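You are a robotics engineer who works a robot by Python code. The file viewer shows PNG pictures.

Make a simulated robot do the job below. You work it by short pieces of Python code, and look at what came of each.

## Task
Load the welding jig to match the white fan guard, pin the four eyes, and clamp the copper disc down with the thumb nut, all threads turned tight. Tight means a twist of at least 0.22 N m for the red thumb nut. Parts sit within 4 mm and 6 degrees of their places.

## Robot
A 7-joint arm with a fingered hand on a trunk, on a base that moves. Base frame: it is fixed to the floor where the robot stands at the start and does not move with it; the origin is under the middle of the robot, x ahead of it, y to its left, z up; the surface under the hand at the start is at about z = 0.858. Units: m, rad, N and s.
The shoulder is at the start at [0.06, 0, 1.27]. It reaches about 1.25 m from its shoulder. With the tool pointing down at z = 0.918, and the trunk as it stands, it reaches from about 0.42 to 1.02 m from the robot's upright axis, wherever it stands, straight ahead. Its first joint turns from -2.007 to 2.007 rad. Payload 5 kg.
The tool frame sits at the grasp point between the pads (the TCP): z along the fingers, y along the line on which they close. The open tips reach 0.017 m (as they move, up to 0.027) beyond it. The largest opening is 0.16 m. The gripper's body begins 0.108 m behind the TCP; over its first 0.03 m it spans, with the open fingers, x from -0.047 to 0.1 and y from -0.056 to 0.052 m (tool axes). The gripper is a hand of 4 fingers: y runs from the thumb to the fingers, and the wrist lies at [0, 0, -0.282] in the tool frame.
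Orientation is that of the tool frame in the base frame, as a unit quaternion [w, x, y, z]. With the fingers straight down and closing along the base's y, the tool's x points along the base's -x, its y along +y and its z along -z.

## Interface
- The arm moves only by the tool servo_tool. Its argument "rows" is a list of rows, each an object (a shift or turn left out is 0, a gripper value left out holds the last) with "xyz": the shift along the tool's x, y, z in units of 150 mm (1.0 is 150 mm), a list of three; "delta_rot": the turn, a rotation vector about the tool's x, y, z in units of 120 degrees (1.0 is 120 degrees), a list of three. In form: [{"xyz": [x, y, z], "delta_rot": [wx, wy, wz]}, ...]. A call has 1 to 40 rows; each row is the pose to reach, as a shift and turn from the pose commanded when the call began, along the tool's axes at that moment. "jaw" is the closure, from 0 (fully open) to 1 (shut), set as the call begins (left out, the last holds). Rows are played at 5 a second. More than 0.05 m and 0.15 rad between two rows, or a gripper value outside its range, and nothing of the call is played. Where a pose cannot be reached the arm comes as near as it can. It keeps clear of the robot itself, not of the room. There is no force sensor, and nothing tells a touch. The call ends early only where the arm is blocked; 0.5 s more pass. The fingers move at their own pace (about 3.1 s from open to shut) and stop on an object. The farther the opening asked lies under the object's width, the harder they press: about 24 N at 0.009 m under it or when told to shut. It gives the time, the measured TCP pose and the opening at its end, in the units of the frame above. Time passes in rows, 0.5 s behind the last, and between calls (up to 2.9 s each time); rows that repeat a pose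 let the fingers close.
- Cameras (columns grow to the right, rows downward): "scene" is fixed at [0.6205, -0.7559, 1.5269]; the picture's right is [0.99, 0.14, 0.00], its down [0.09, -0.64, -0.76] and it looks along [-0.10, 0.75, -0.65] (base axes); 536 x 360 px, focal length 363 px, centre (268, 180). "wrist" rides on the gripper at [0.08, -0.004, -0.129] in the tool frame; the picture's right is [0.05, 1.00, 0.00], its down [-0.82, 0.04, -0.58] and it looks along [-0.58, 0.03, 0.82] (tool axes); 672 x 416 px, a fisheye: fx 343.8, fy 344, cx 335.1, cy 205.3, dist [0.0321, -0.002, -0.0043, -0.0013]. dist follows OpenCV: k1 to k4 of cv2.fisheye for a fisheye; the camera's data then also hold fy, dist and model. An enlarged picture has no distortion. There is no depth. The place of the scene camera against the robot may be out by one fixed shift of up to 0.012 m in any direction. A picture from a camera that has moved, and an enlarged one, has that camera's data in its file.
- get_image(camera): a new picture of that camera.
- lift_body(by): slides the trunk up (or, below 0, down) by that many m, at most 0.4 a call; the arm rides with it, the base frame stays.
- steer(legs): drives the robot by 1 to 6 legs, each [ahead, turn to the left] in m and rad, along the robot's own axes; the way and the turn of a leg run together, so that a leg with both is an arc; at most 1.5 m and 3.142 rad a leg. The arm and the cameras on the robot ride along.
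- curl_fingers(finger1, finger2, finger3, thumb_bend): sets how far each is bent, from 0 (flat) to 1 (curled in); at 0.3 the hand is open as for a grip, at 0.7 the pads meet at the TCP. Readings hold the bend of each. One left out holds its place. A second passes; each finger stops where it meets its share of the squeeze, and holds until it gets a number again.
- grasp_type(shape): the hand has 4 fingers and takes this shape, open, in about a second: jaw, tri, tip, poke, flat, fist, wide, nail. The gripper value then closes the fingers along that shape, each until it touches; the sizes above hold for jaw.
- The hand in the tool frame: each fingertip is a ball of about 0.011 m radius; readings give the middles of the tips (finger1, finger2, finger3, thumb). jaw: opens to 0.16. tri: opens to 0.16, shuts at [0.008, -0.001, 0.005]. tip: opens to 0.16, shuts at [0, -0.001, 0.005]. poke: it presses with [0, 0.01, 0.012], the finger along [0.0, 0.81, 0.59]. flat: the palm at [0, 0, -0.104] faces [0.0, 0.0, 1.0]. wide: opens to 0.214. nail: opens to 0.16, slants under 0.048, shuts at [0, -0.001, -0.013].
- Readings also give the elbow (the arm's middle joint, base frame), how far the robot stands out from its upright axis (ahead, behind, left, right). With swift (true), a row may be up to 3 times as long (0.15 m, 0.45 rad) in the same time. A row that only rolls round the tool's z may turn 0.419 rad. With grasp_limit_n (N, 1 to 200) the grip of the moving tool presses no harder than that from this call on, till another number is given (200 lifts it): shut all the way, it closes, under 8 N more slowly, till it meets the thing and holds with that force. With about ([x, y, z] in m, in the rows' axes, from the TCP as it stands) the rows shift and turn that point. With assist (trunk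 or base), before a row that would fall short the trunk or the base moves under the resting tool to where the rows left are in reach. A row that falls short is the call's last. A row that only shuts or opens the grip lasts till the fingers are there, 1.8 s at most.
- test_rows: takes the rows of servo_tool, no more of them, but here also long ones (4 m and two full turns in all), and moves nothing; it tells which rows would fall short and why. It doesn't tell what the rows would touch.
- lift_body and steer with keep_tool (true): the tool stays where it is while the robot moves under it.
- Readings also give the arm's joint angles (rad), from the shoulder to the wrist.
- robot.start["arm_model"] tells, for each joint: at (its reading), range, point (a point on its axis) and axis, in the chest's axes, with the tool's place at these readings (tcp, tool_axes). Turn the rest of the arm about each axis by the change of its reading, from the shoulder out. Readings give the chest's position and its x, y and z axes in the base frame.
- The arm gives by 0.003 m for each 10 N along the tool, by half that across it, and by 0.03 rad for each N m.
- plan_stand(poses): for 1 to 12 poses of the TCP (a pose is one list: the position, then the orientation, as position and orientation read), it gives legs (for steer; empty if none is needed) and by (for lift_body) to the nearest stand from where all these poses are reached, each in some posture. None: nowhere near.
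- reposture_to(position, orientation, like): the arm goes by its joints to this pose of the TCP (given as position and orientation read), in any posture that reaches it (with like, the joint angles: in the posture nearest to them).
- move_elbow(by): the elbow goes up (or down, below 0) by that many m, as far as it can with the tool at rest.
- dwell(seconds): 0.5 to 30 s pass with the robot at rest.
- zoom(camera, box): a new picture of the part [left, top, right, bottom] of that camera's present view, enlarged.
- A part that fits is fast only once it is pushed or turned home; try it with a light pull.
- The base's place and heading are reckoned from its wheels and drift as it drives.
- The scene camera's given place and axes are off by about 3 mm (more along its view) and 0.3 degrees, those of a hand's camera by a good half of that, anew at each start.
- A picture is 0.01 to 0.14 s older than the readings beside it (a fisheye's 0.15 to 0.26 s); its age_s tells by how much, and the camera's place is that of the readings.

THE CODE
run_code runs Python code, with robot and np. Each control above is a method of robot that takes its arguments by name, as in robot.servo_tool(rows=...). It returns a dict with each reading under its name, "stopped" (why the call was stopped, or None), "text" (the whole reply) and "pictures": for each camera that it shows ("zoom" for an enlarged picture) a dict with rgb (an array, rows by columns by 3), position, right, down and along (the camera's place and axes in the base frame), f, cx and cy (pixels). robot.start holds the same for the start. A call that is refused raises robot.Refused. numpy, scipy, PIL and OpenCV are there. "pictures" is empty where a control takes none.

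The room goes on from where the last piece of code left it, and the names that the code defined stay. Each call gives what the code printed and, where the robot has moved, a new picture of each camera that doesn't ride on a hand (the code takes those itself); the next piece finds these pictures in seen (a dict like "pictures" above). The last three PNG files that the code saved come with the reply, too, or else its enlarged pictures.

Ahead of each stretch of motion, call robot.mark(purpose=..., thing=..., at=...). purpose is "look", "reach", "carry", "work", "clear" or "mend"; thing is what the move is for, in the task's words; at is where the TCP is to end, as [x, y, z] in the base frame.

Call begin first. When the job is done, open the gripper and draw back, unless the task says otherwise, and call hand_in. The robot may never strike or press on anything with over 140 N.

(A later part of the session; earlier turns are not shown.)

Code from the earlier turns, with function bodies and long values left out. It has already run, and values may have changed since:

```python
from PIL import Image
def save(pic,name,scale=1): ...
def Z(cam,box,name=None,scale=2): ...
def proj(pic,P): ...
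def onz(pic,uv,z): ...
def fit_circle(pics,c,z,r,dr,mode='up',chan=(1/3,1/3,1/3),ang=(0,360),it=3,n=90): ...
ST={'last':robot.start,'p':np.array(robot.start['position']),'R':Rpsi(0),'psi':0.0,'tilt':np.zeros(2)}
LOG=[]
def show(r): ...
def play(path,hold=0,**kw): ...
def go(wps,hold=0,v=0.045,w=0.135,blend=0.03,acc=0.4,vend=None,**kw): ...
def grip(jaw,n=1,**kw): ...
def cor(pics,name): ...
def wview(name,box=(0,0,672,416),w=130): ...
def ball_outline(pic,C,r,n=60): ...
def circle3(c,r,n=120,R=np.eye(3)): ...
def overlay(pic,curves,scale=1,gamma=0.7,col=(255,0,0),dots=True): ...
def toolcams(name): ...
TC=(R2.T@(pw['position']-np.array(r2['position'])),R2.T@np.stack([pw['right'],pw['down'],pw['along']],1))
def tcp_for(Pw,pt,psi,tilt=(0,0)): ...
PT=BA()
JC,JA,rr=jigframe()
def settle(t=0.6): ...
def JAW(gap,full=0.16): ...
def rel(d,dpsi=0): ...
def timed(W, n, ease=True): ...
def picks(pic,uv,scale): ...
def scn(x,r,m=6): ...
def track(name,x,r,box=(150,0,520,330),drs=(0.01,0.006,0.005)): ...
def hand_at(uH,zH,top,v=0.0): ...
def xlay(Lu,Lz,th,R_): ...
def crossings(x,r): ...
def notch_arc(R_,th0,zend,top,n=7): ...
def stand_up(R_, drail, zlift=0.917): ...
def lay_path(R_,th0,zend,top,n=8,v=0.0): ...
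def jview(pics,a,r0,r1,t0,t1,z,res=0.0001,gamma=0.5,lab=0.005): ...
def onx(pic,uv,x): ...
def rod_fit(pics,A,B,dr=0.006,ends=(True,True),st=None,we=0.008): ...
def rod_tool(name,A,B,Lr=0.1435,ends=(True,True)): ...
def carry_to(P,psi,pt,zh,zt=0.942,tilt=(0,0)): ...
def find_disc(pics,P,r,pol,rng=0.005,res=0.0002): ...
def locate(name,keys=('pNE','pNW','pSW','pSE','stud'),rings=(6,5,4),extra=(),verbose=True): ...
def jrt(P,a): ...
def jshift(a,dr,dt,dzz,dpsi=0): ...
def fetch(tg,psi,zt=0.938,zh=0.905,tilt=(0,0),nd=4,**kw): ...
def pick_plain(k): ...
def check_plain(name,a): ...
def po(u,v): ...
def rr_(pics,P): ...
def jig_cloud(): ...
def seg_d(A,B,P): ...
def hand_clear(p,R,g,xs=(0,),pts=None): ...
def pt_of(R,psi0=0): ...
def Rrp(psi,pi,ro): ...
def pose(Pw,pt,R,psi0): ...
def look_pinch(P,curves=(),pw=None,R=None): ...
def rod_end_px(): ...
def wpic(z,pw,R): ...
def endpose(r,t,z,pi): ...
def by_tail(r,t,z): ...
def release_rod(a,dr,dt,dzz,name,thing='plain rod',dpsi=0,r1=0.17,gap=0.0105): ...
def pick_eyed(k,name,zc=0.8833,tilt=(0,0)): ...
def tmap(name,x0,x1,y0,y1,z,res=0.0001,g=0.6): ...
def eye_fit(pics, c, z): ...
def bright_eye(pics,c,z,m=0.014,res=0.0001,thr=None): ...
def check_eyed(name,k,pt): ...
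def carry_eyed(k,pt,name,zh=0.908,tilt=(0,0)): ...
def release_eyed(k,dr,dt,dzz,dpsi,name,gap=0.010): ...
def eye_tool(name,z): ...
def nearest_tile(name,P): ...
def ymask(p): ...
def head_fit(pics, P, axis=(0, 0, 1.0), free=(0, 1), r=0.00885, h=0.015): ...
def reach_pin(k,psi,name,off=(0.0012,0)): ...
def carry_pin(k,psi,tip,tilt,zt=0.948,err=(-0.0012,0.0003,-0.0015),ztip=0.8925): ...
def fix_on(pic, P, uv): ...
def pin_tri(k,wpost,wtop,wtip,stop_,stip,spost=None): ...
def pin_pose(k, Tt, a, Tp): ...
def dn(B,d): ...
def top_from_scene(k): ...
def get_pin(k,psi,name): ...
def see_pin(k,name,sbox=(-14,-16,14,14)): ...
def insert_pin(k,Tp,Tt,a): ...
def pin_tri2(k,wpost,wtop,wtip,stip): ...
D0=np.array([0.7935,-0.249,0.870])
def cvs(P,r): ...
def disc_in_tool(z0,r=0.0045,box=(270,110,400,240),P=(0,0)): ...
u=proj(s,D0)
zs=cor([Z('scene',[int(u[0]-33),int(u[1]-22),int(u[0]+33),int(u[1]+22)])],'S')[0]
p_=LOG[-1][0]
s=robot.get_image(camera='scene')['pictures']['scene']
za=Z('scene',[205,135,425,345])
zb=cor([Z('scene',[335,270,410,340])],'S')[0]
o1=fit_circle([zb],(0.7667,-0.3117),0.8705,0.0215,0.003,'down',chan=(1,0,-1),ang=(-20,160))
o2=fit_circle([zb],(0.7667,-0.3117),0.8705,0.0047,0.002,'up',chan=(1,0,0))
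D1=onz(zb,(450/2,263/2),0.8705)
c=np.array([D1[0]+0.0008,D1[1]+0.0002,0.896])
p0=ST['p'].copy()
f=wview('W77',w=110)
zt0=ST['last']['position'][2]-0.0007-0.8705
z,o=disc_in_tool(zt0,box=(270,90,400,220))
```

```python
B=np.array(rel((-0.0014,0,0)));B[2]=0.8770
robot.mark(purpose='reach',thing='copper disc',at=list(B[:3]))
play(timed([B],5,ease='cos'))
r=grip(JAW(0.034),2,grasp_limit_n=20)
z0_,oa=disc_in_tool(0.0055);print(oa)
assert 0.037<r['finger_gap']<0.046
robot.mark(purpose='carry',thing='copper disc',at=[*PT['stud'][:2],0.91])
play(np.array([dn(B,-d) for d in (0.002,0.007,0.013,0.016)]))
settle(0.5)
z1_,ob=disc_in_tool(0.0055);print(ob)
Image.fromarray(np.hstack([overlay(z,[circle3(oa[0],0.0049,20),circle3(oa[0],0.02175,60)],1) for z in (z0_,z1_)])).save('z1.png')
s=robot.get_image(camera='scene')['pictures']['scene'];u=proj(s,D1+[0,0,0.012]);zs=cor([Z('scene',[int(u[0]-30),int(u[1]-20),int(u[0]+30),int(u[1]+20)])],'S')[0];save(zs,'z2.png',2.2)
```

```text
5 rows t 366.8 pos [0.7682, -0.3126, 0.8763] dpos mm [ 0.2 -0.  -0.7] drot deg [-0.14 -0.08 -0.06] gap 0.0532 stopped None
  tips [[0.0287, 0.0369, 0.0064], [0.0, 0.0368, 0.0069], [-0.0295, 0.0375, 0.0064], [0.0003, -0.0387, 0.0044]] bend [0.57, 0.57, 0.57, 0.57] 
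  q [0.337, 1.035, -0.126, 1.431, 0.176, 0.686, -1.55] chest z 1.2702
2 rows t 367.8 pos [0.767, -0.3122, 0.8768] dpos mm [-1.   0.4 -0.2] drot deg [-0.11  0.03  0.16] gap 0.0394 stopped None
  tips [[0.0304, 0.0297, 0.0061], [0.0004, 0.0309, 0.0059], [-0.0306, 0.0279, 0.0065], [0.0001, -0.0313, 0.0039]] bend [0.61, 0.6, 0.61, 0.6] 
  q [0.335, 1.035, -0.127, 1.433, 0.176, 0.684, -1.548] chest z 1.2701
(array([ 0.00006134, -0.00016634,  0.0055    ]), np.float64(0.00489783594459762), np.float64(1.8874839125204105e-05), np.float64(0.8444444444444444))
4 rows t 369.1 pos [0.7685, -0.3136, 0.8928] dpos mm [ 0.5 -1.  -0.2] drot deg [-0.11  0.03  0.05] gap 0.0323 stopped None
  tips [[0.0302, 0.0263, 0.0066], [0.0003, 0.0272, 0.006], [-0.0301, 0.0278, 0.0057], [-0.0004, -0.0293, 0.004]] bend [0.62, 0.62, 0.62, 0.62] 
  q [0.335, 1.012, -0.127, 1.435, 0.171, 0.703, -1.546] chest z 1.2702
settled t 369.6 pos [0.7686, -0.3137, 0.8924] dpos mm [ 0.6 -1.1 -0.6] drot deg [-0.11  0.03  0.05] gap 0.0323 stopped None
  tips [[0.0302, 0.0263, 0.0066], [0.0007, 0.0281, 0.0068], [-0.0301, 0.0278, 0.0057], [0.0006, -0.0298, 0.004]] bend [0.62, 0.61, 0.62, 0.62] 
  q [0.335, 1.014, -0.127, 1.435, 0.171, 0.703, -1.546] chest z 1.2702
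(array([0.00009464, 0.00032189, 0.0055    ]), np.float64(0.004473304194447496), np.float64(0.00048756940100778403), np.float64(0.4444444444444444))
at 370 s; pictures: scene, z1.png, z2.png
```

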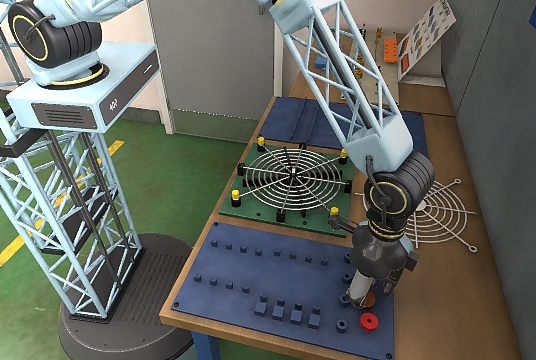

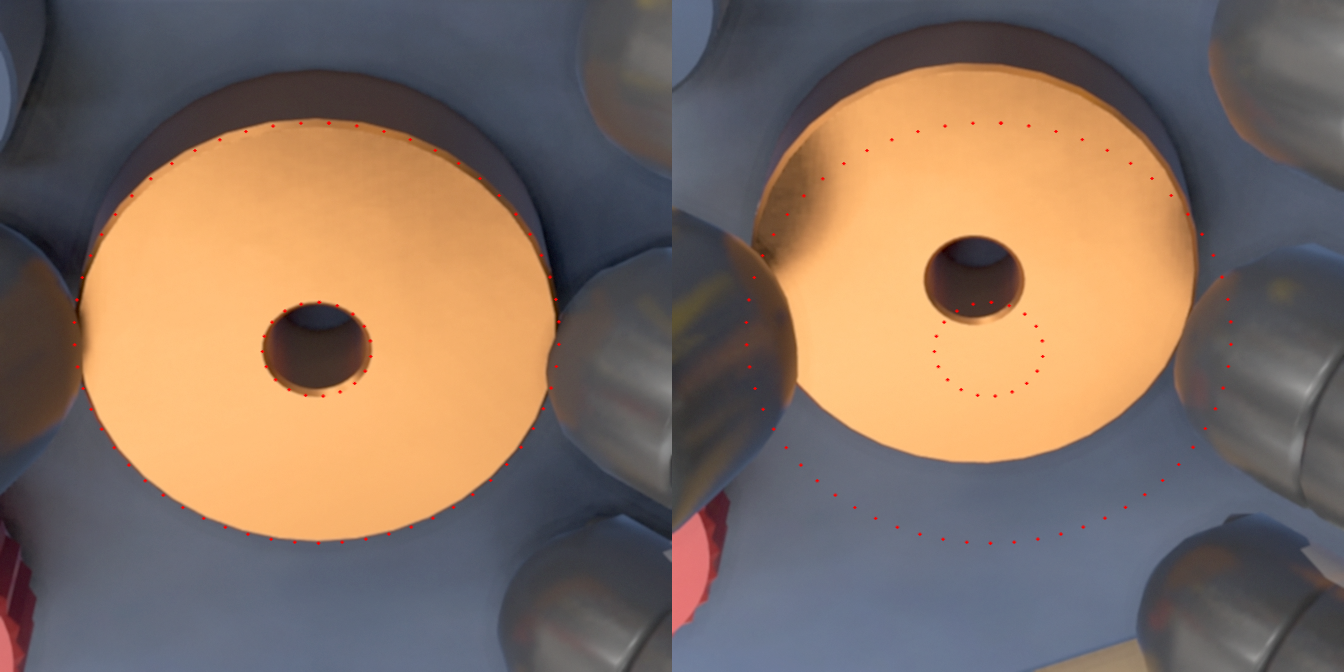

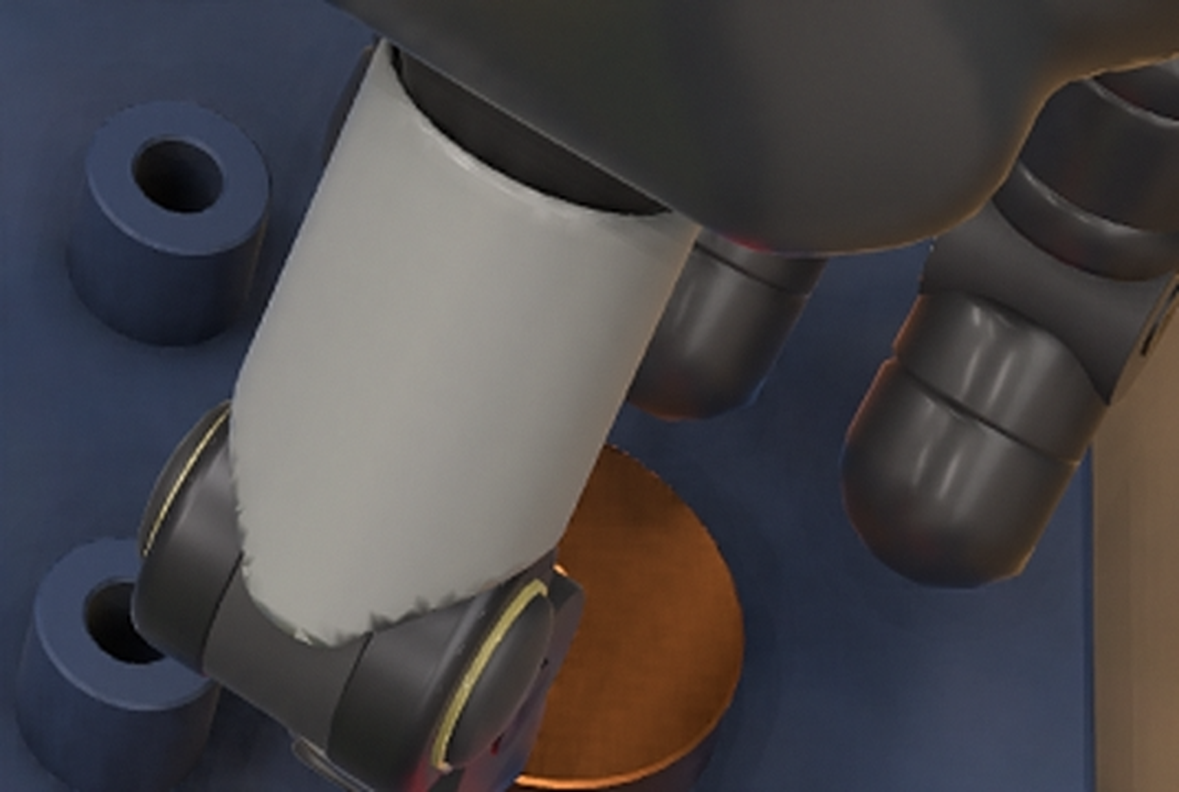

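```python
robot.mark(purpose='mend',thing='copper disc',at=[B[0],B[1],0.87])
play(timed([dn(B,-0.036)],3,ease='cos'))
r=robot.grasp_type(shape='nail');ST['last']=r;show(r)
play(timed([dn(B,-0.030)],12,ease='cos'),jaw=JAW(0.048),grasp_limit_n=10)
settle(0.5)
f=wview('W78',w=110);save(f,'w.png',1.8)
s=robot.get_image(camera='scene')['pictures']['scene'];u=proj(s,ST['p']);zs=cor([Z('scene',[int(u[0]-45),int(u[1]-35),int(u[0]+60),int(u[1]+35)])],'S')[0];save(zs,'z2.png',2.2)
```

```text
3 rows t 370.6 pos [0.7699, -0.3141, 0.9124] dpos mm [ 1.9 -1.5 -0.6] drot deg [-0.14 -0.08  0.05] gap 0.0328 stopped None
  tips [[0.0302, 0.0263, 0.0066], [0.0007, 0.0281, 0.0068], [-0.0301, 0.0278, 0.0057], [0.0006, -0.0298, 0.004]] bend [0.62, 0.61, 0.62, 0.62] 
  q [0.333, 0.984, -0.129, 1.442, 0.166, 0.724, -1.541] chest z 1.2701
t 371.5 pos [0.7698, -0.3142, 0.9123] dpos mm [ 1.8 -1.6 -0.7] drot deg [-0.11  0.03  0.05] gap 0.1592 stopped None
  tips [[0.0306, 0.1166, -0.0083], [-0.0006, 0.0882, 0.0074], [-0.0304, 0.121, -0.0119], [-0.0001, -0.0891, 0.0054]] bend [0.1, 0.31, 0.05, 0.31] 
  q [0.333, 0.984, -0.129, 1.442, 0.166, 0.724, -1.541] chest z 1.2702
12 rows t 376.5 pos [0.7693, -0.3132, 0.9064] dpos mm [ 1.3 -0.6 -0.6] drot deg [-0.14 -0.08  0.05] gap 0.0485 stopped None
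  tips [[0.03, 0.125, -0.0146], [0.0001, 0.0338, -0.0122], [-0.0306, 0.1217, -0.0125], [-0.0006, -0.0369, -0.0146]] bend [0.02, 0.62, 0.02, 0.45] 
  q [0.325, 0.995, -0.145, 1.443, 0.188, 0.717, -1.559] chest z 1.2718
settled t 377.0 pos [0.7692, -0.3132, 0.9066] dpos mm [ 1.2 -0.6 -0.4] drot deg [-0.14 -0.08  0.05] gap 0.0485 stopped None
  tips [[0.03, 0.125, -0.0146], [0.0001, 0.0338, -0.0122], [-0.0306, 0.1217, -0.0125], [-0.0006, -0.0369, -0.0146]] bend [0.02, 0.62, 0.02, 0.45] 
  q [0.325, 0.995, -0.145, 1.443, 0.187, 0.716, -1.557] chest z 1.2717
W78 35 mount vs reading [ 0.0823 -0.0047 -0.129 ] vs cmd [ 0.0811 -0.0049 -0.1285]
at 377 s; pictures: scene, w.png, z2.png
```

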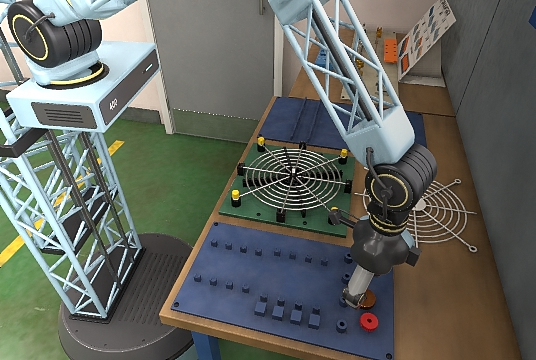

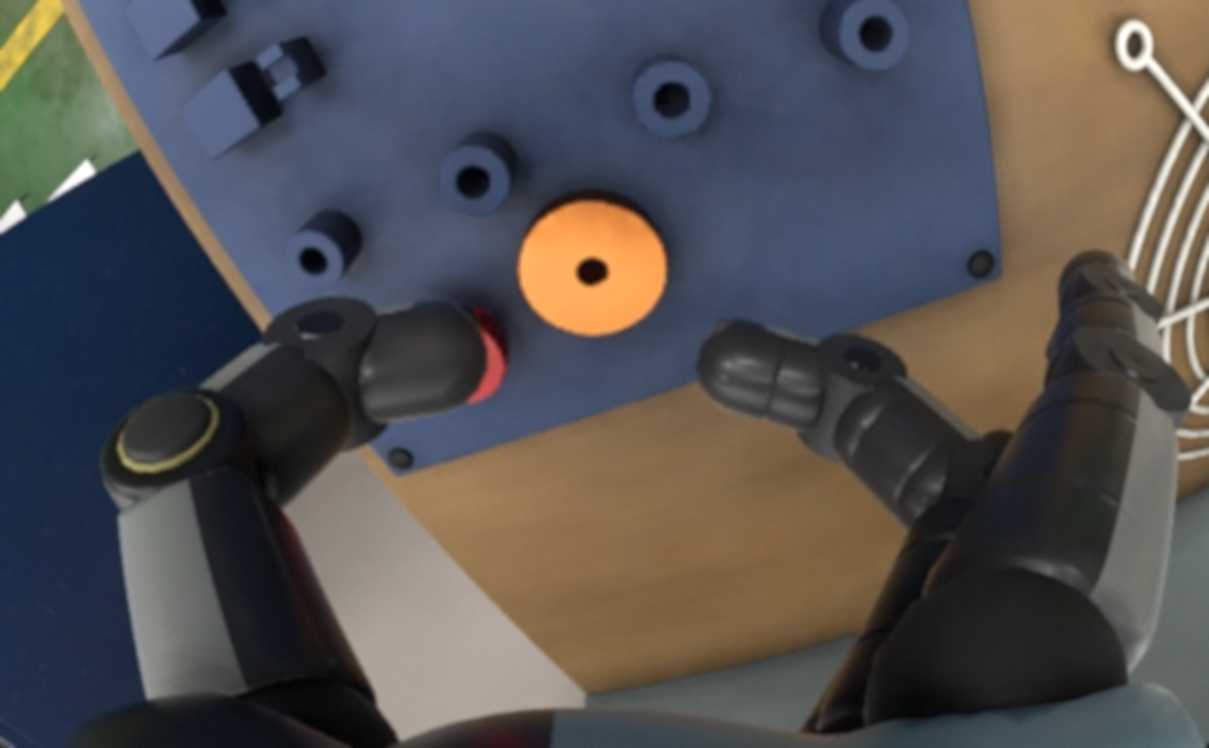

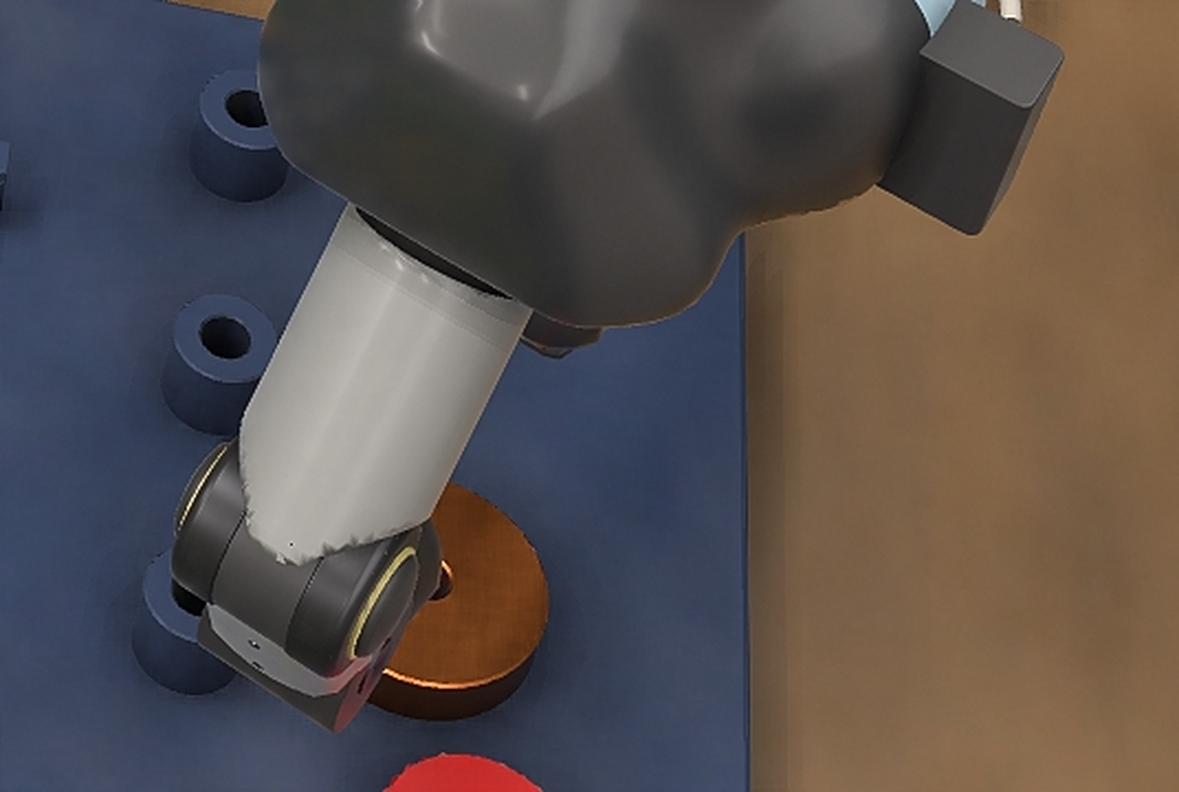

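```python
zt0=ST['last']['position'][2]-0.0007-0.8705
z,o=disc_in_tool(zt0,box=(270,85,400,215));print(zt0,o)
dx,dy=o[0][0],o[0][1]+0.0005
B=np.array(rel((dx,dy,0)));B[2]=0.8625
robot.mark(purpose='mend',thing='copper disc',at=[B[0],B[1],0.858])
play(timed([dn(B,-0.022),B],7,ease='cos'))
settle(0.5)
f=wview('W79',w=110);save(f,'w.png',1.8)
zt0=ST['last']['position'][2]-0.0007-0.8705
z,o=disc_in_tool(zt0,box=(255,120,415,280));print(zt0,o);tp=np.array(ST['last']['fingertips'])
Image.fromarray(overlay(z,[circle3(o[0],0.0049,20),circle3(o[0],0.02175,60),ball_outline(z,tp[1],0.011),ball_outline(z,tp[3],0.013)],1.3)).save('z1.png')
s=robot.get_image(camera='scene')['pictures']['scene'];u=proj(s,D1);zs=cor([Z('scene',[int(u[0]-45),int(u[1]-38),int(u[0]+55),int(u[1]+35)])],'S')[0];save(zs,'z2.png',2.2)
```

```text
0.035399999999999876 (array([-0.00256138, -0.00113344,  0.0354    ]), np.float64(0.004943144150094367), np.float64(2.4197899615899243e-05), np.float64(0.8444444444444444))
7 rows t 378.7 pos [0.7709, -0.3143, 0.8625] dpos mm [1.1 0.2 0. ] drot deg [-0.14 -0.08  0.05] gap 0.0485 stopped None
  tips [[0.03, 0.125, -0.0146], [0.0001, 0.0338, -0.0122], [-0.0306, 0.1217, -0.0125], [-0.0006, -0.0369, -0.0146]] bend [0.02, 0.62, 0.02, 0.45] 
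  q [0.335, 1.065, -0.131, 1.41, 0.187, 0.679, -1.557] chest z 1.2717
settled t 379.2 pos [0.7708, -0.3144, 0.8625] dpos mm [1.  0.1 0. ] drot deg [-0.14 -0.08  0.05] gap 0.0485 stopped None
  tips [[0.03, 0.125, -0.0146], [0.0001, 0.0338, -0.0122], [-0.0306, 0.1217, -0.0125], [-0.0006, -0.0369, -0.0146]] bend [0.02, 0.62, 0.02, 0.45] 
  q [0.335, 1.065, -0.131, 1.412, 0.187, 0.677, -1.557] chest z 1.2717
W79 35 mount vs reading [ 0.0811 -0.0043 -0.1287] vs cmd [ 0.0804 -0.004  -0.1286]
-0.008700000000000041 (array([ 0.00031639, -0.00086902, -0.0087    ]), np.float64(0.0049433820203756635), np.float64(2.472450333909637e-05), np.float64(0.8444444444444444))
at 379 s; pictures: scene, w.png, z1.png, z2.png
```

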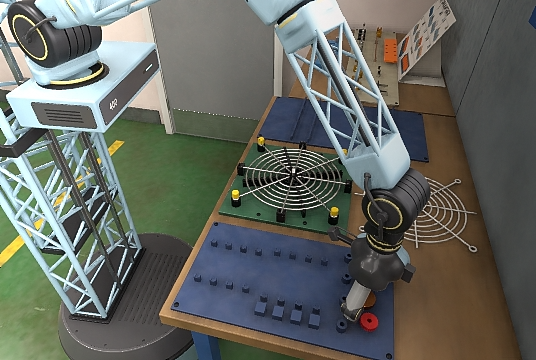

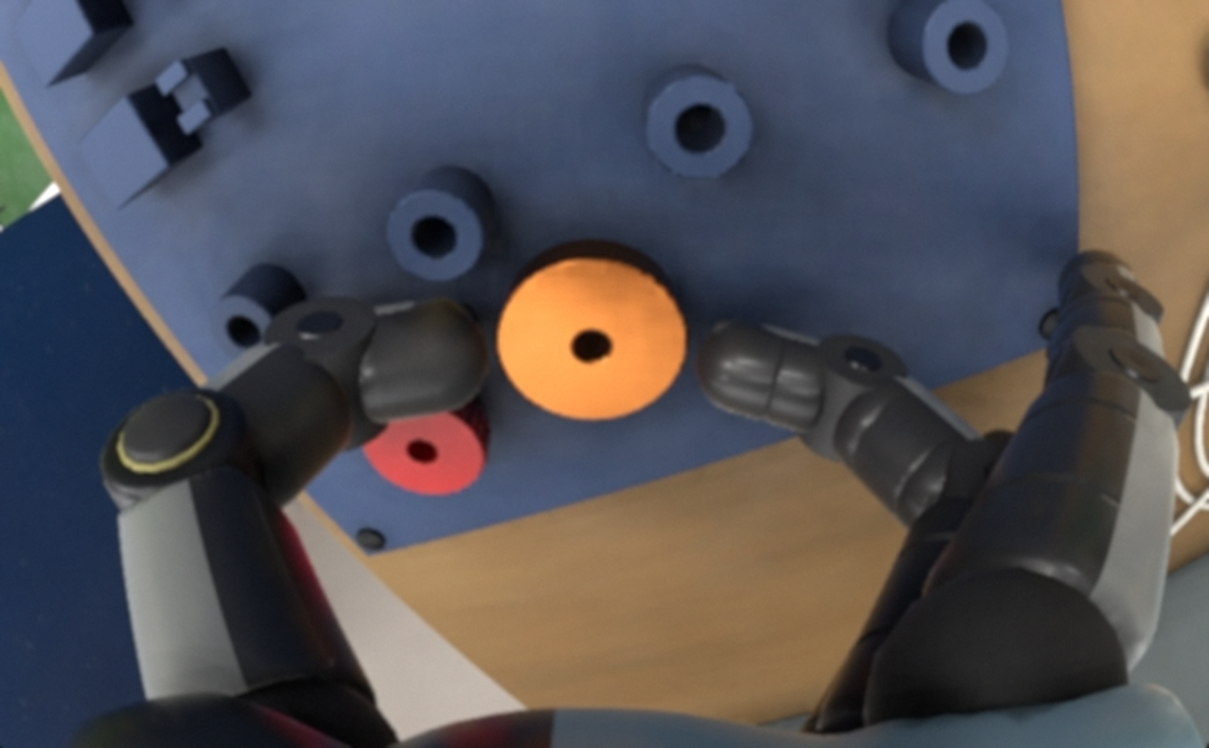

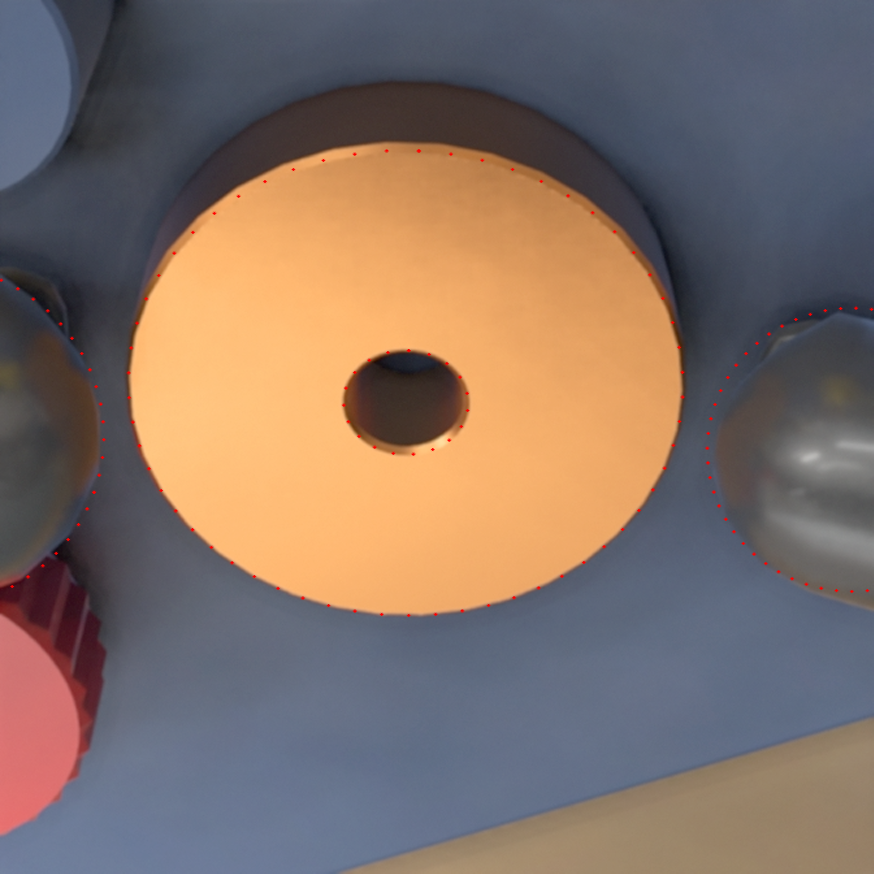

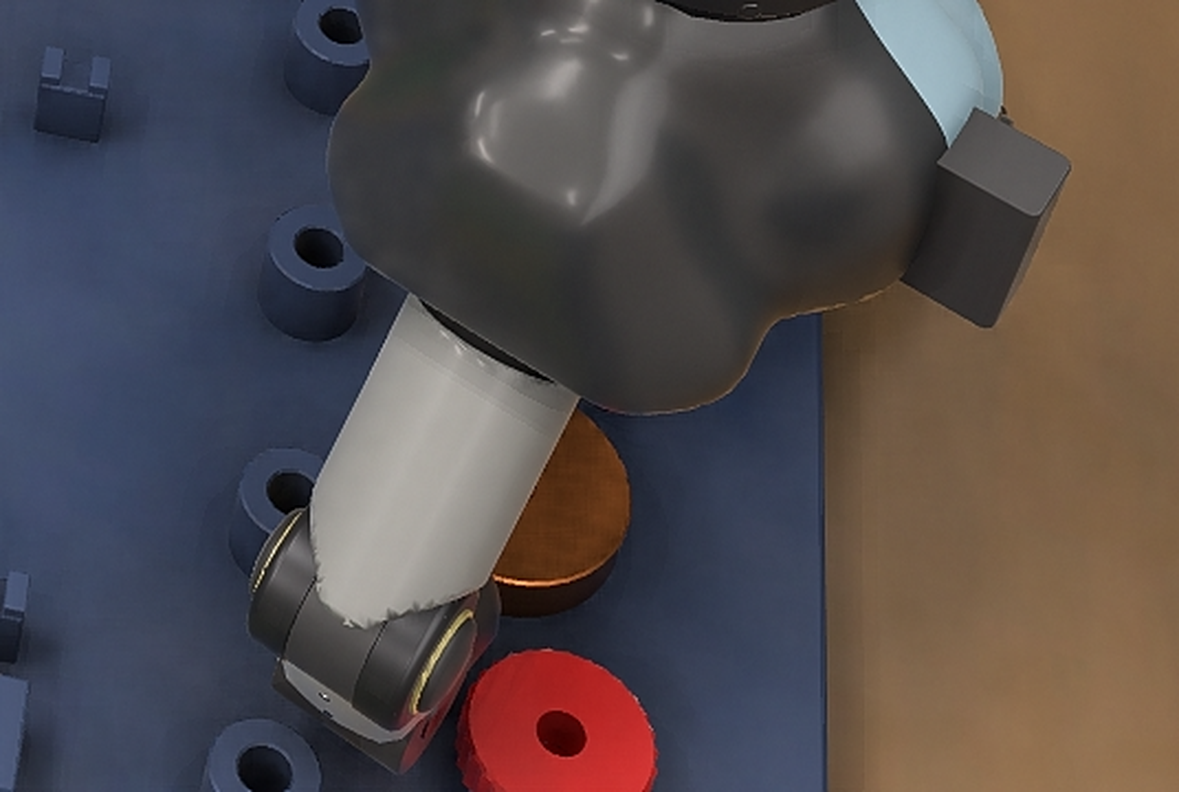

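```python
B2=dn(B,0.0075)
r=play(timed([B2],3,ease='cos'))
z,o=disc_in_tool(-0.013,box=(255,120,415,280));print('before',o)
r=grip(1.0,4,grasp_limit_n=20)
settle(0.5)
def disc_pose(z,z0):
    # depth from the rim's known radius
    h=fit_circle([z],(0,0),z0,0.0048,0.003,'up',chan=(0.2,0.4,0.4));o=fit_circle([z],h[0],z0,0.0217,0.002,'down',chan=(1,0,-1),ang=(100,260))
    k=0.02175/o[1];return TC[0]+(o[0]-TC[0])*k,TC[0]+(h[0]-TC[0])*k,o[2:]
print('before',disc_pose(z,-0.013))
z2=toolcams([Z('wrist',[255,120,415,280])])[0];print('after',disc_pose(z2,-0.013));tp=np.array(ST['last']['fingertips'])
Image.fromarray(np.hstack([overlay(q,[circle3(o[0],0.0049,20),ball_outline(z,tp[1],0.011),ball_outline(z,tp[3],0.013)],1) for q in (z,z2)])).save('z1.png')
```

```text
3 rows t 379.9 pos [0.7695, -0.3136, 0.8571] dpos mm [-0.3  0.9  2.1] drot deg [-0.17 -0.19  0.05] gap 0.0484 stopped None
  tips [[0.03, 0.125, -0.0146], [0.0001, 0.0338, -0.0122], [-0.0306, 0.1217, -0.0125], [0.0004, -0.0362, -0.0143]] bend [0.02, 0.62, 0.02, 0.45] 
  q [0.335, 1.072, -0.129, 1.41, 0.185, 0.67, -1.555] chest z 1.2718
before (array([ 0.00122912, -0.00156658, -0.013     ]), np.float64(0.004856303408488038), np.float64(1.8518580760967015e-05), np.float64(0.8444444444444444))
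4 rows t 381.3 pos [0.7711, -0.3132, 0.8569] dpos mm [1.3 1.3 1.9] drot deg [-0.47  0.02  0.16] gap 0.0374 stopped None
  tips [[0.0297, 0.1186, -0.0104], [0.0005, 0.0288, -0.0128], [-0.03, 0.1095, -0.0031], [-0.0003, -0.0316, -0.0148]] bend [0.07, 0.66, 0.14, 0.5] 
  q [0.34, 1.073, -0.126, 1.408, 0.188, 0.672, -1.559] chest z 1.2717
settled t 381.8 pos [0.77, -0.3136, 0.8558] dpos mm [0.2 0.9 0.8] drot deg [-1.09 -0.05  0.05] gap 0.0368 stopped None
  tips [[0.0304, 0.1165, -0.0076], [0.0003, 0.0287, -0.0123], [-0.0298, 0.1062, -0.0016], [-0.0005, -0.0313, -0.0144]] bend [0.09, 0.66, 0.18, 0.5] 
  q [0.347, 1.07, -0.117, 1.41, 0.192, 0.668, -1.566] chest z 1.2717
before (array([ 0.00013437, -0.00160286, -0.01124409]), array([ 0.00004054, -0.00154926, -0.01124409]), (np.float64(2.0422200914093497e-06), np.float64(1.0)))
after (array([-0.00087863, -0.00041326, -0.0136737 ]), array([-0.00080468, -0.00045236, -0.0136737 ]), (np.float64(4.039291474740997e-06), np.float64(0.9333333333333333)))
at 382 s; pictures: scene, z1.png
```

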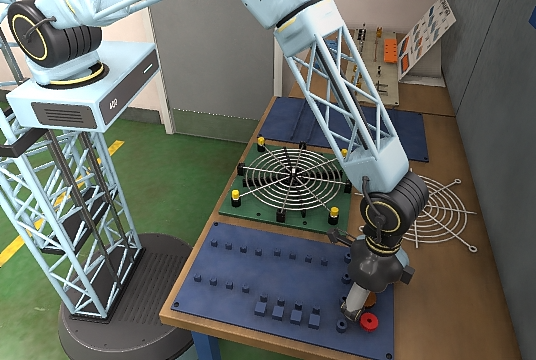

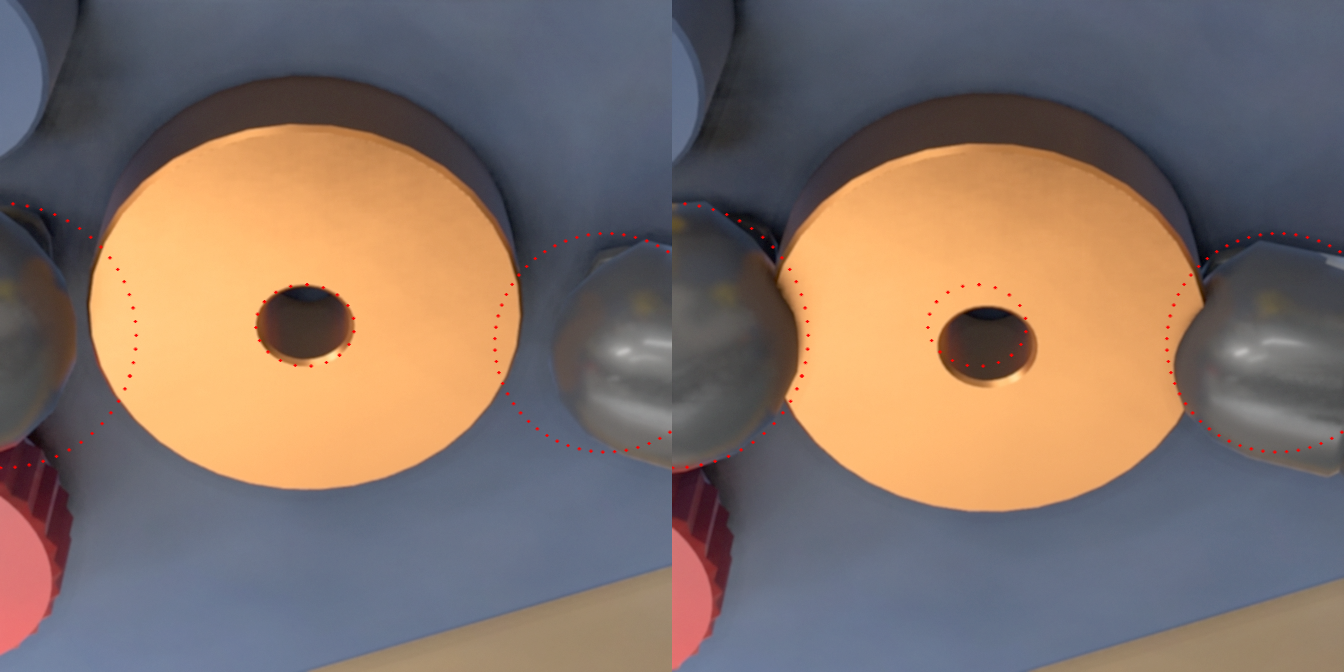

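```python
robot.mark(purpose='carry',thing='copper disc',at=[*PT['stud'][:2],0.90])
play(np.array([dn(B2,-d) for d in (0.003,0.009,0.016,0.022,0.025)]))
za=toolcams([Z('wrist',[255,120,415,280])])[0];print('lifted',disc_pose(za,-0.013))
settle(0.5)
z3=toolcams([Z('wrist',[255,120,415,280])])[0];print('settled',disc_pose(z3,-0.013))
Image.fromarray(np.hstack([q['rgb'] for q in (z2,z3)])).save('z1.png')
s=robot.get_image(camera='scene')['pictures']['scene'];u=proj(s,D1);zs=cor([Z('scene',[int(u[0]-45),int(u[1]-48),int(u[0]+55),int(u[1]+25)])],'S')[0];save(zs,'z2.png',2.2)
```

```text
5 rows t 383.2 pos [0.7682, -0.3149, 0.8779] dpos mm [-1.6 -0.4 -2.1] drot deg [-0.22  0.06 -0.06] gap 0.0366 stopped None
  tips [[0.0298, 0.0946, 0.0052], [0.0003, 0.0287, -0.0123], [-0.0306, 0.0951, 0.0043], [-0.0005, -0.0313, -0.0144]] bend [0.27, 0.66, 0.27, 0.5] 
  q [0.337, 1.035, -0.129, 1.426, 0.178, 0.689, -1.553] chest z 1.2717
lifted (array([-0.00058689, -0.00031501, -0.01372118]), array([-0.00053562, -0.00034118, -0.01372118]), (np.float64(5.60177245350485e-06), np.float64(0.9444444444444444)))
settled t 383.7 pos [0.7686, -0.3149, 0.8777] dpos mm [-1.2 -0.4 -2.3] drot deg [-0.22  0.06 -0.06] gap 0.0366 stopped None
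  tips [[0.0298, 0.0946, 0.0052], [0.0003, 0.0287, -0.0123], [-0.0306, 0.0951, 0.0043], [-0.0005, -0.0313, -0.0144]] bend [0.27, 0.66, 0.27, 0.5] 
  q [0.337, 1.037, -0.129, 1.426, 0.178, 0.689, -1.552] chest z 1.2717
settled (array([-0.00055857, -0.00028953, -0.01374349]), array([-0.0005235 , -0.00034719, -0.01374349]), (np.float64(6.468292761060979e-07), np.float64(0.9333333333333333)))
at 384 s; pictures: scene, z1.png, z2.png
```

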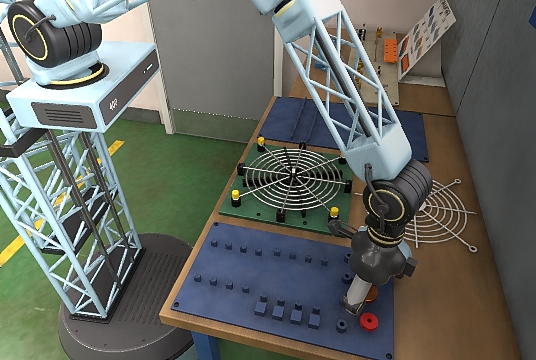

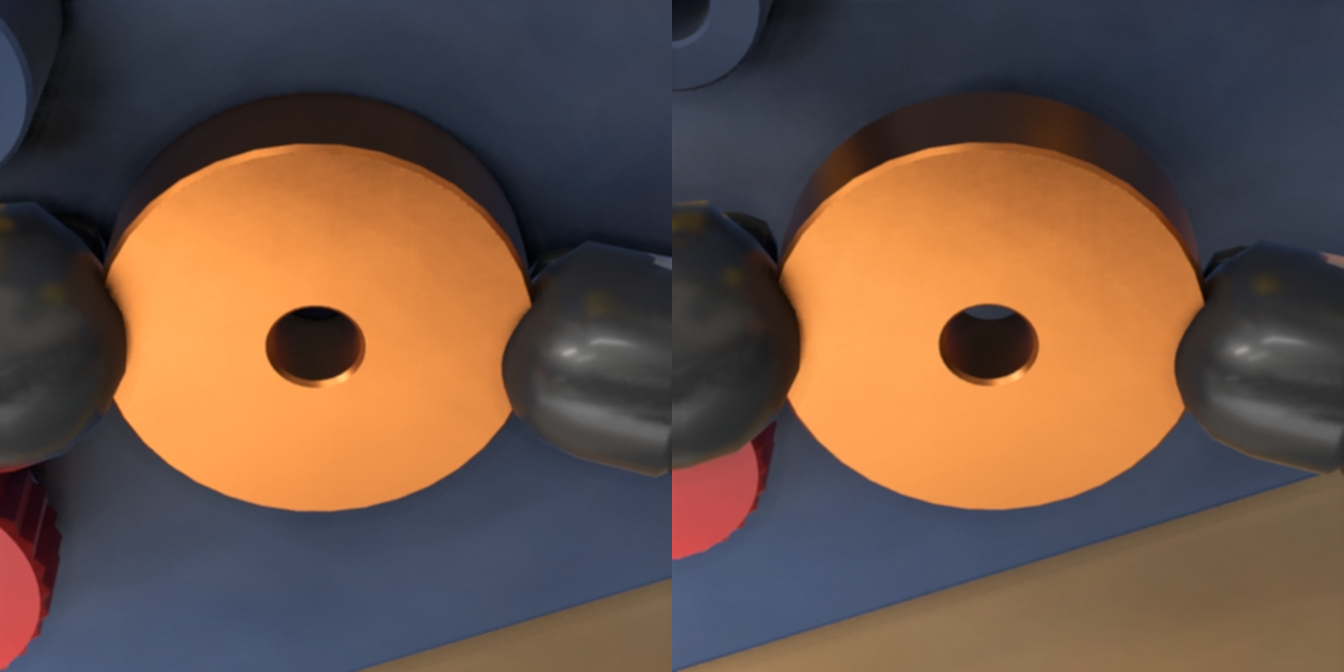

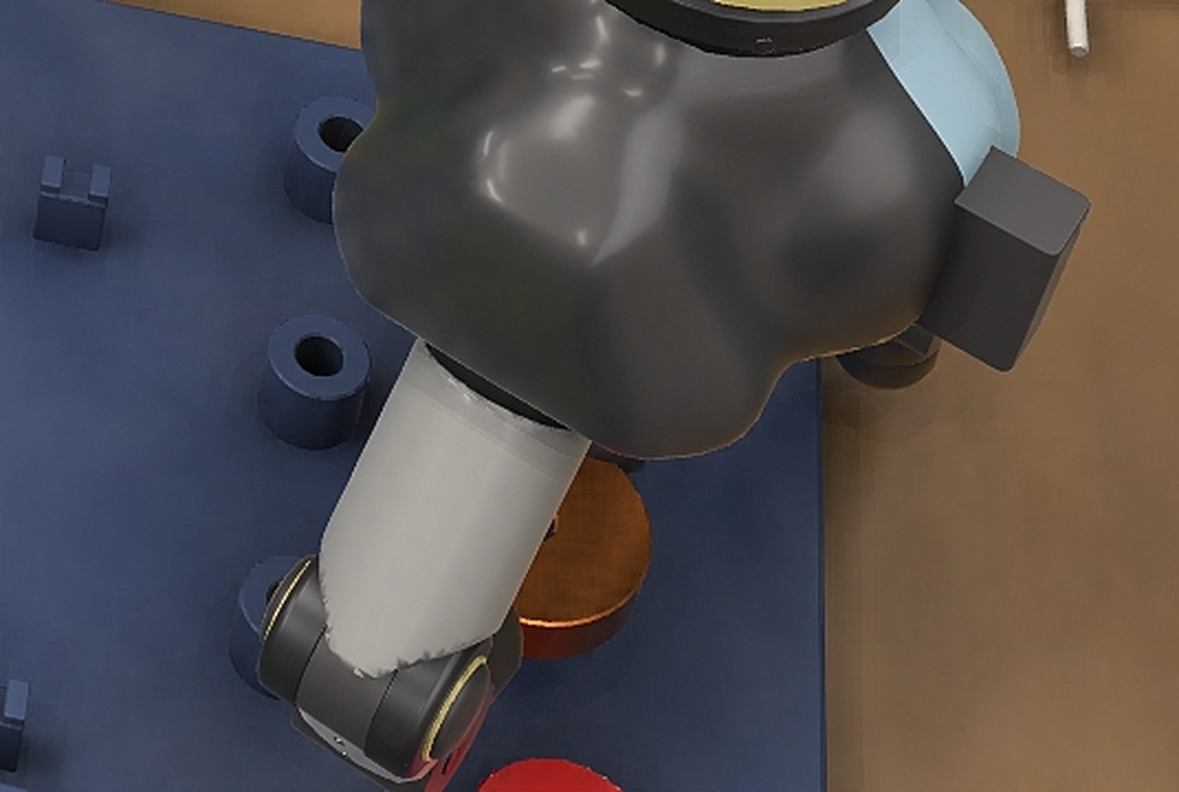

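```python
hd=np.array([-0.0005,-0.0003,-0.0137]);ST_=PT['stud'];print(ST_,JC)
tg=tcp_for(np.r_[ST_[:2],0.9124+0.007+0.012]+np.array([0.0012,-0.0003,0.002]),hd,-102)
robot.mark(purpose='carry',thing='copper disc',at=[tg[0],tg[1],0.893])
p0=ST['p'].copy()
go([(p0[0],p0[1],0.948,-33),(tg[0],tg[1],0.948,-100),(*tg,-102)],vend=0.2,blend=0.025,acc=0.25,v=0.04)
settle(0.6)
def see_hub(name,hd,r_out,thick):
    f=wview(name,w=110);save(f,'w.png',1.2)
    o,pw_,Rw=locate(name,keys=[],rings=(6,5,4,3,2),verbose=False)
    zt_=toolcams([Z('wrist',[255,110,415,270])])[0];zw=wpic(zt_,pw_,Rw)
    s=robot.get_image(camera='scene')['pictures']['scene'];u=proj(s,PT['stud']+[0,0,0.002])
    zs=cor([Z('scene',[int(u[0]-21),int(u[1]-16),int(u[0]+21),int(u[1]+12)])],'S')[0]
    H=pw_+Rw@hd;cv=[circle3(H,0.0049,20),circle3(H,r_out,60),circle3(H-[0,0,thick],r_out,60),np.linspace(np.r_[PT['stud'][:2],0.8874],np.r_[PT['stud'][:2],0.9374],11)]
    sc=840/zw['rgb'].shape[0],840/zs['rgb'].shape[0]
    Image.fromarray(overlay(zw,cv,sc[0],0.7)).save('z1.png');Image.fromarray(overlay(zs,cv,sc[1],0.7)).save('z2.png')
    print('model top centre - stud top mm',np.round((H-PT['stud'])*1e3,1));return zt_,zw,zs,pw_,Rw,sc
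zt_,zw,zs,pw_,Rw,sc=see_hub('W80',hd,0.02175,0.012);print(disc_pose(zt_,-0.0137))
```

```text
[0.59142399 0.03683009 0.91244648] [0.59142212 0.03680388 0.88402087]
16 rows t 387.4 pos [0.5931, 0.0361, 0.9198] dpos mm [ 0.1 -0.9  0.1] drot deg [ 0.34  0.13 -0.39] gap 0.0365 stopped None
  tips [[0.0298, 0.0946, 0.0052], [0.0003, 0.0287, -0.0123], [-0.0306, 0.0951, 0.0043], [-0.0005, -0.0313, -0.0144]] bend [0.27, 0.66, 0.27, 0.5] 
  q [-0.361, 0.728, -0.351, 2.135, 0.663, 0.391, -0.328] chest z 1.2696
settled t 388.0 pos [0.5943, 0.0356, 0.9189] dpos mm [ 1.3 -1.4 -0.8] drot deg [0.36 0.29 0.18] gap 0.0365 stopped None
  tips [[0.0298, 0.0946, 0.0052], [0.0003, 0.0287, -0.0123], [-0.0306, 0.0951, 0.0043], [-0.0005, -0.0313, -0.0144]] bend [0.27, 0.66, 0.27, 0.5] 
  q [-0.363, 0.73, -0.351, 2.135, 0.667, 0.389, -0.323] chest z 1.2695
W80 35 mount vs reading [ 0.0815 -0.0063 -0.1291] vs cmd [ 0.0798 -0.0037 -0.1287]
  ring pts 158 res mm [] tool minus cmd mm [-0.5 -0.1 -1.3] rot [0.28 0.23 0.26]
model top centre - stud top mm [ 0.8 -0.5 19.6]
(array([-0.00073071, -0.00016247, -0.01330664]), array([-0.00078149, -0.00020903, -0.01330664]), (np.float64(1.2846298079014981e-05), np.float64(0.9333333333333333)))
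at 388 s; pictures: scene, w.png, z1.png, z2.png
```

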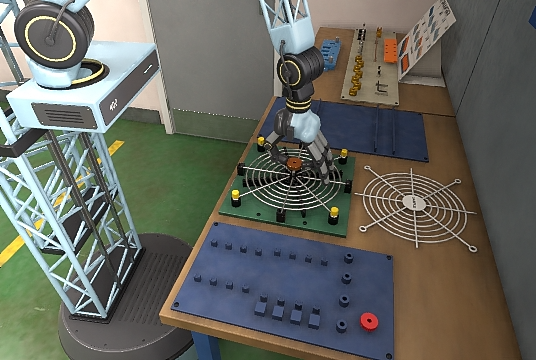

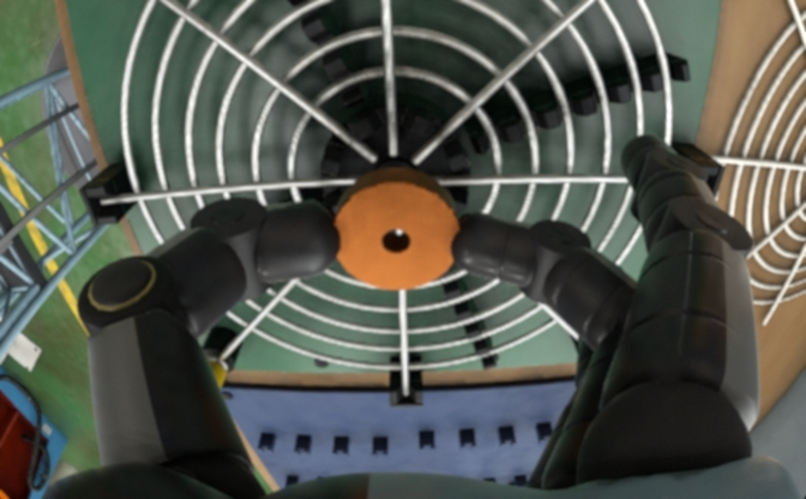

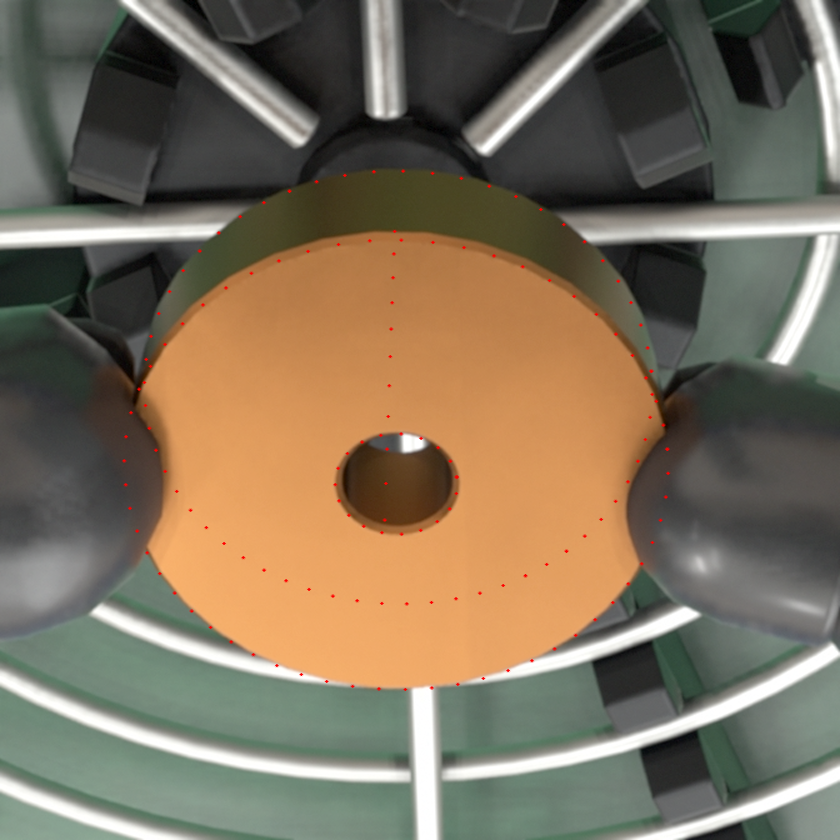

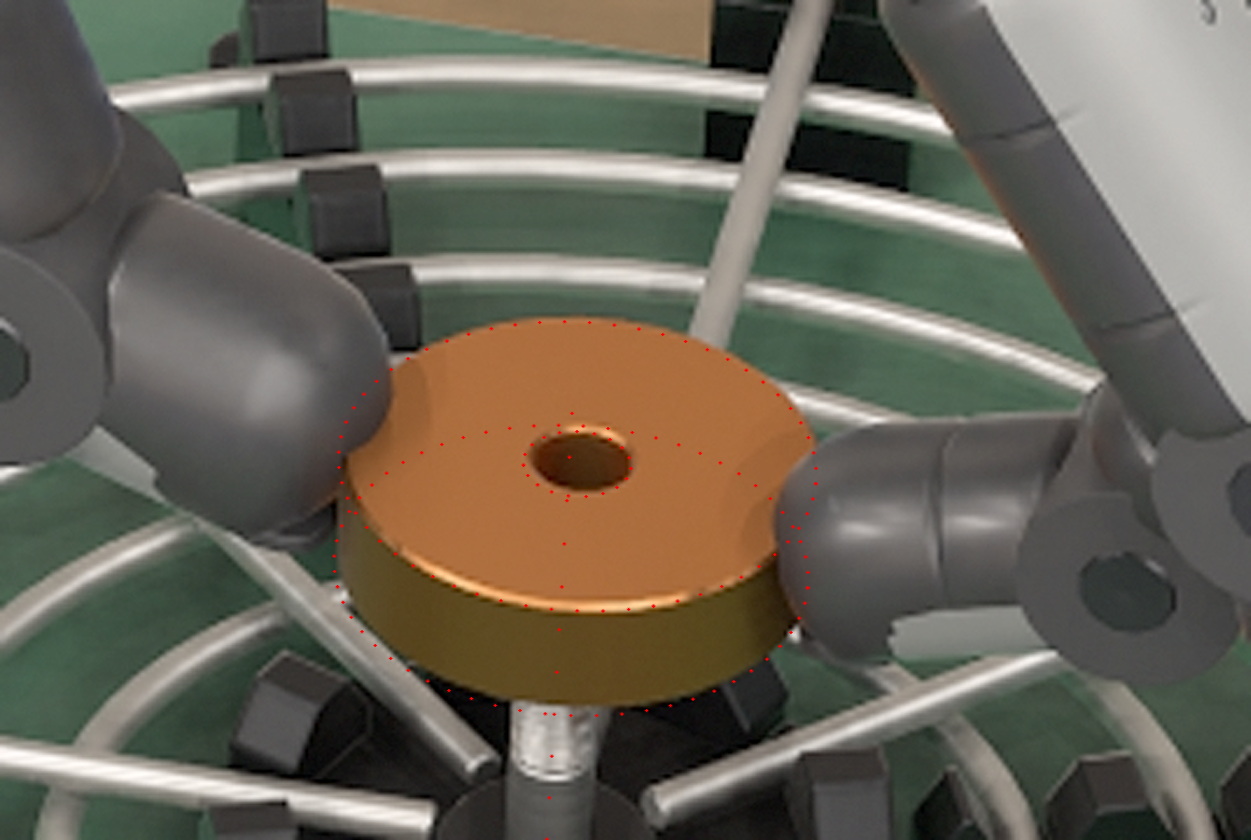

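```python
cur=np.r_[ST['p'],ST['psi'],ST['tilt']];B=cur+np.array([-0.0011,0.0004,0,0,0,0])
play(np.array([dn(B,d) for d in (0.001,0.004,0.007,0.010,0.013,0.015)]))
zt_,zw,zs,pw_,Rw,sc=see_hub('W81',hd,0.02175,0.0115);print(disc_pose(zt_,-0.0137))
```

```text
6 rows t 389.6 pos [0.592, 0.0386, 0.9046] dpos mm [ 0.1  1.2 -0.1] drot deg [0.34 0.13 0.18] gap 0.0365 stopped None
  tips [[0.0298, 0.0946, 0.0052], [0.0003, 0.0287, -0.0123], [-0.0306, 0.0951, 0.0043], [-0.0005, -0.0313, -0.0144]] bend [0.27, 0.66, 0.27, 0.5] 
  q [-0.342, 0.752, -0.325, 2.133, 0.681, 0.361, -0.335] chest z 1.2696
W81 35 mount vs reading [ 0.0789 -0.0053 -0.1302] vs cmd [ 0.0799 -0.0044 -0.1303]
  ring pts 142 res mm [] tool minus cmd mm [-1.2  0.2 -1.1] rot [0.31 0.25 0.25]
model top centre - stud top mm [-1.   0.2  4.8]
(array([-0.00145531, -0.00008733, -0.01253698]), array([-0.0011856 , -0.00016868, -0.01253698]), (np.float64(4.875632296024238e-06), np.float64(0.9333333333333333)))
at 390 s; pictures: scene, w.png, z1.png, z2.png
```

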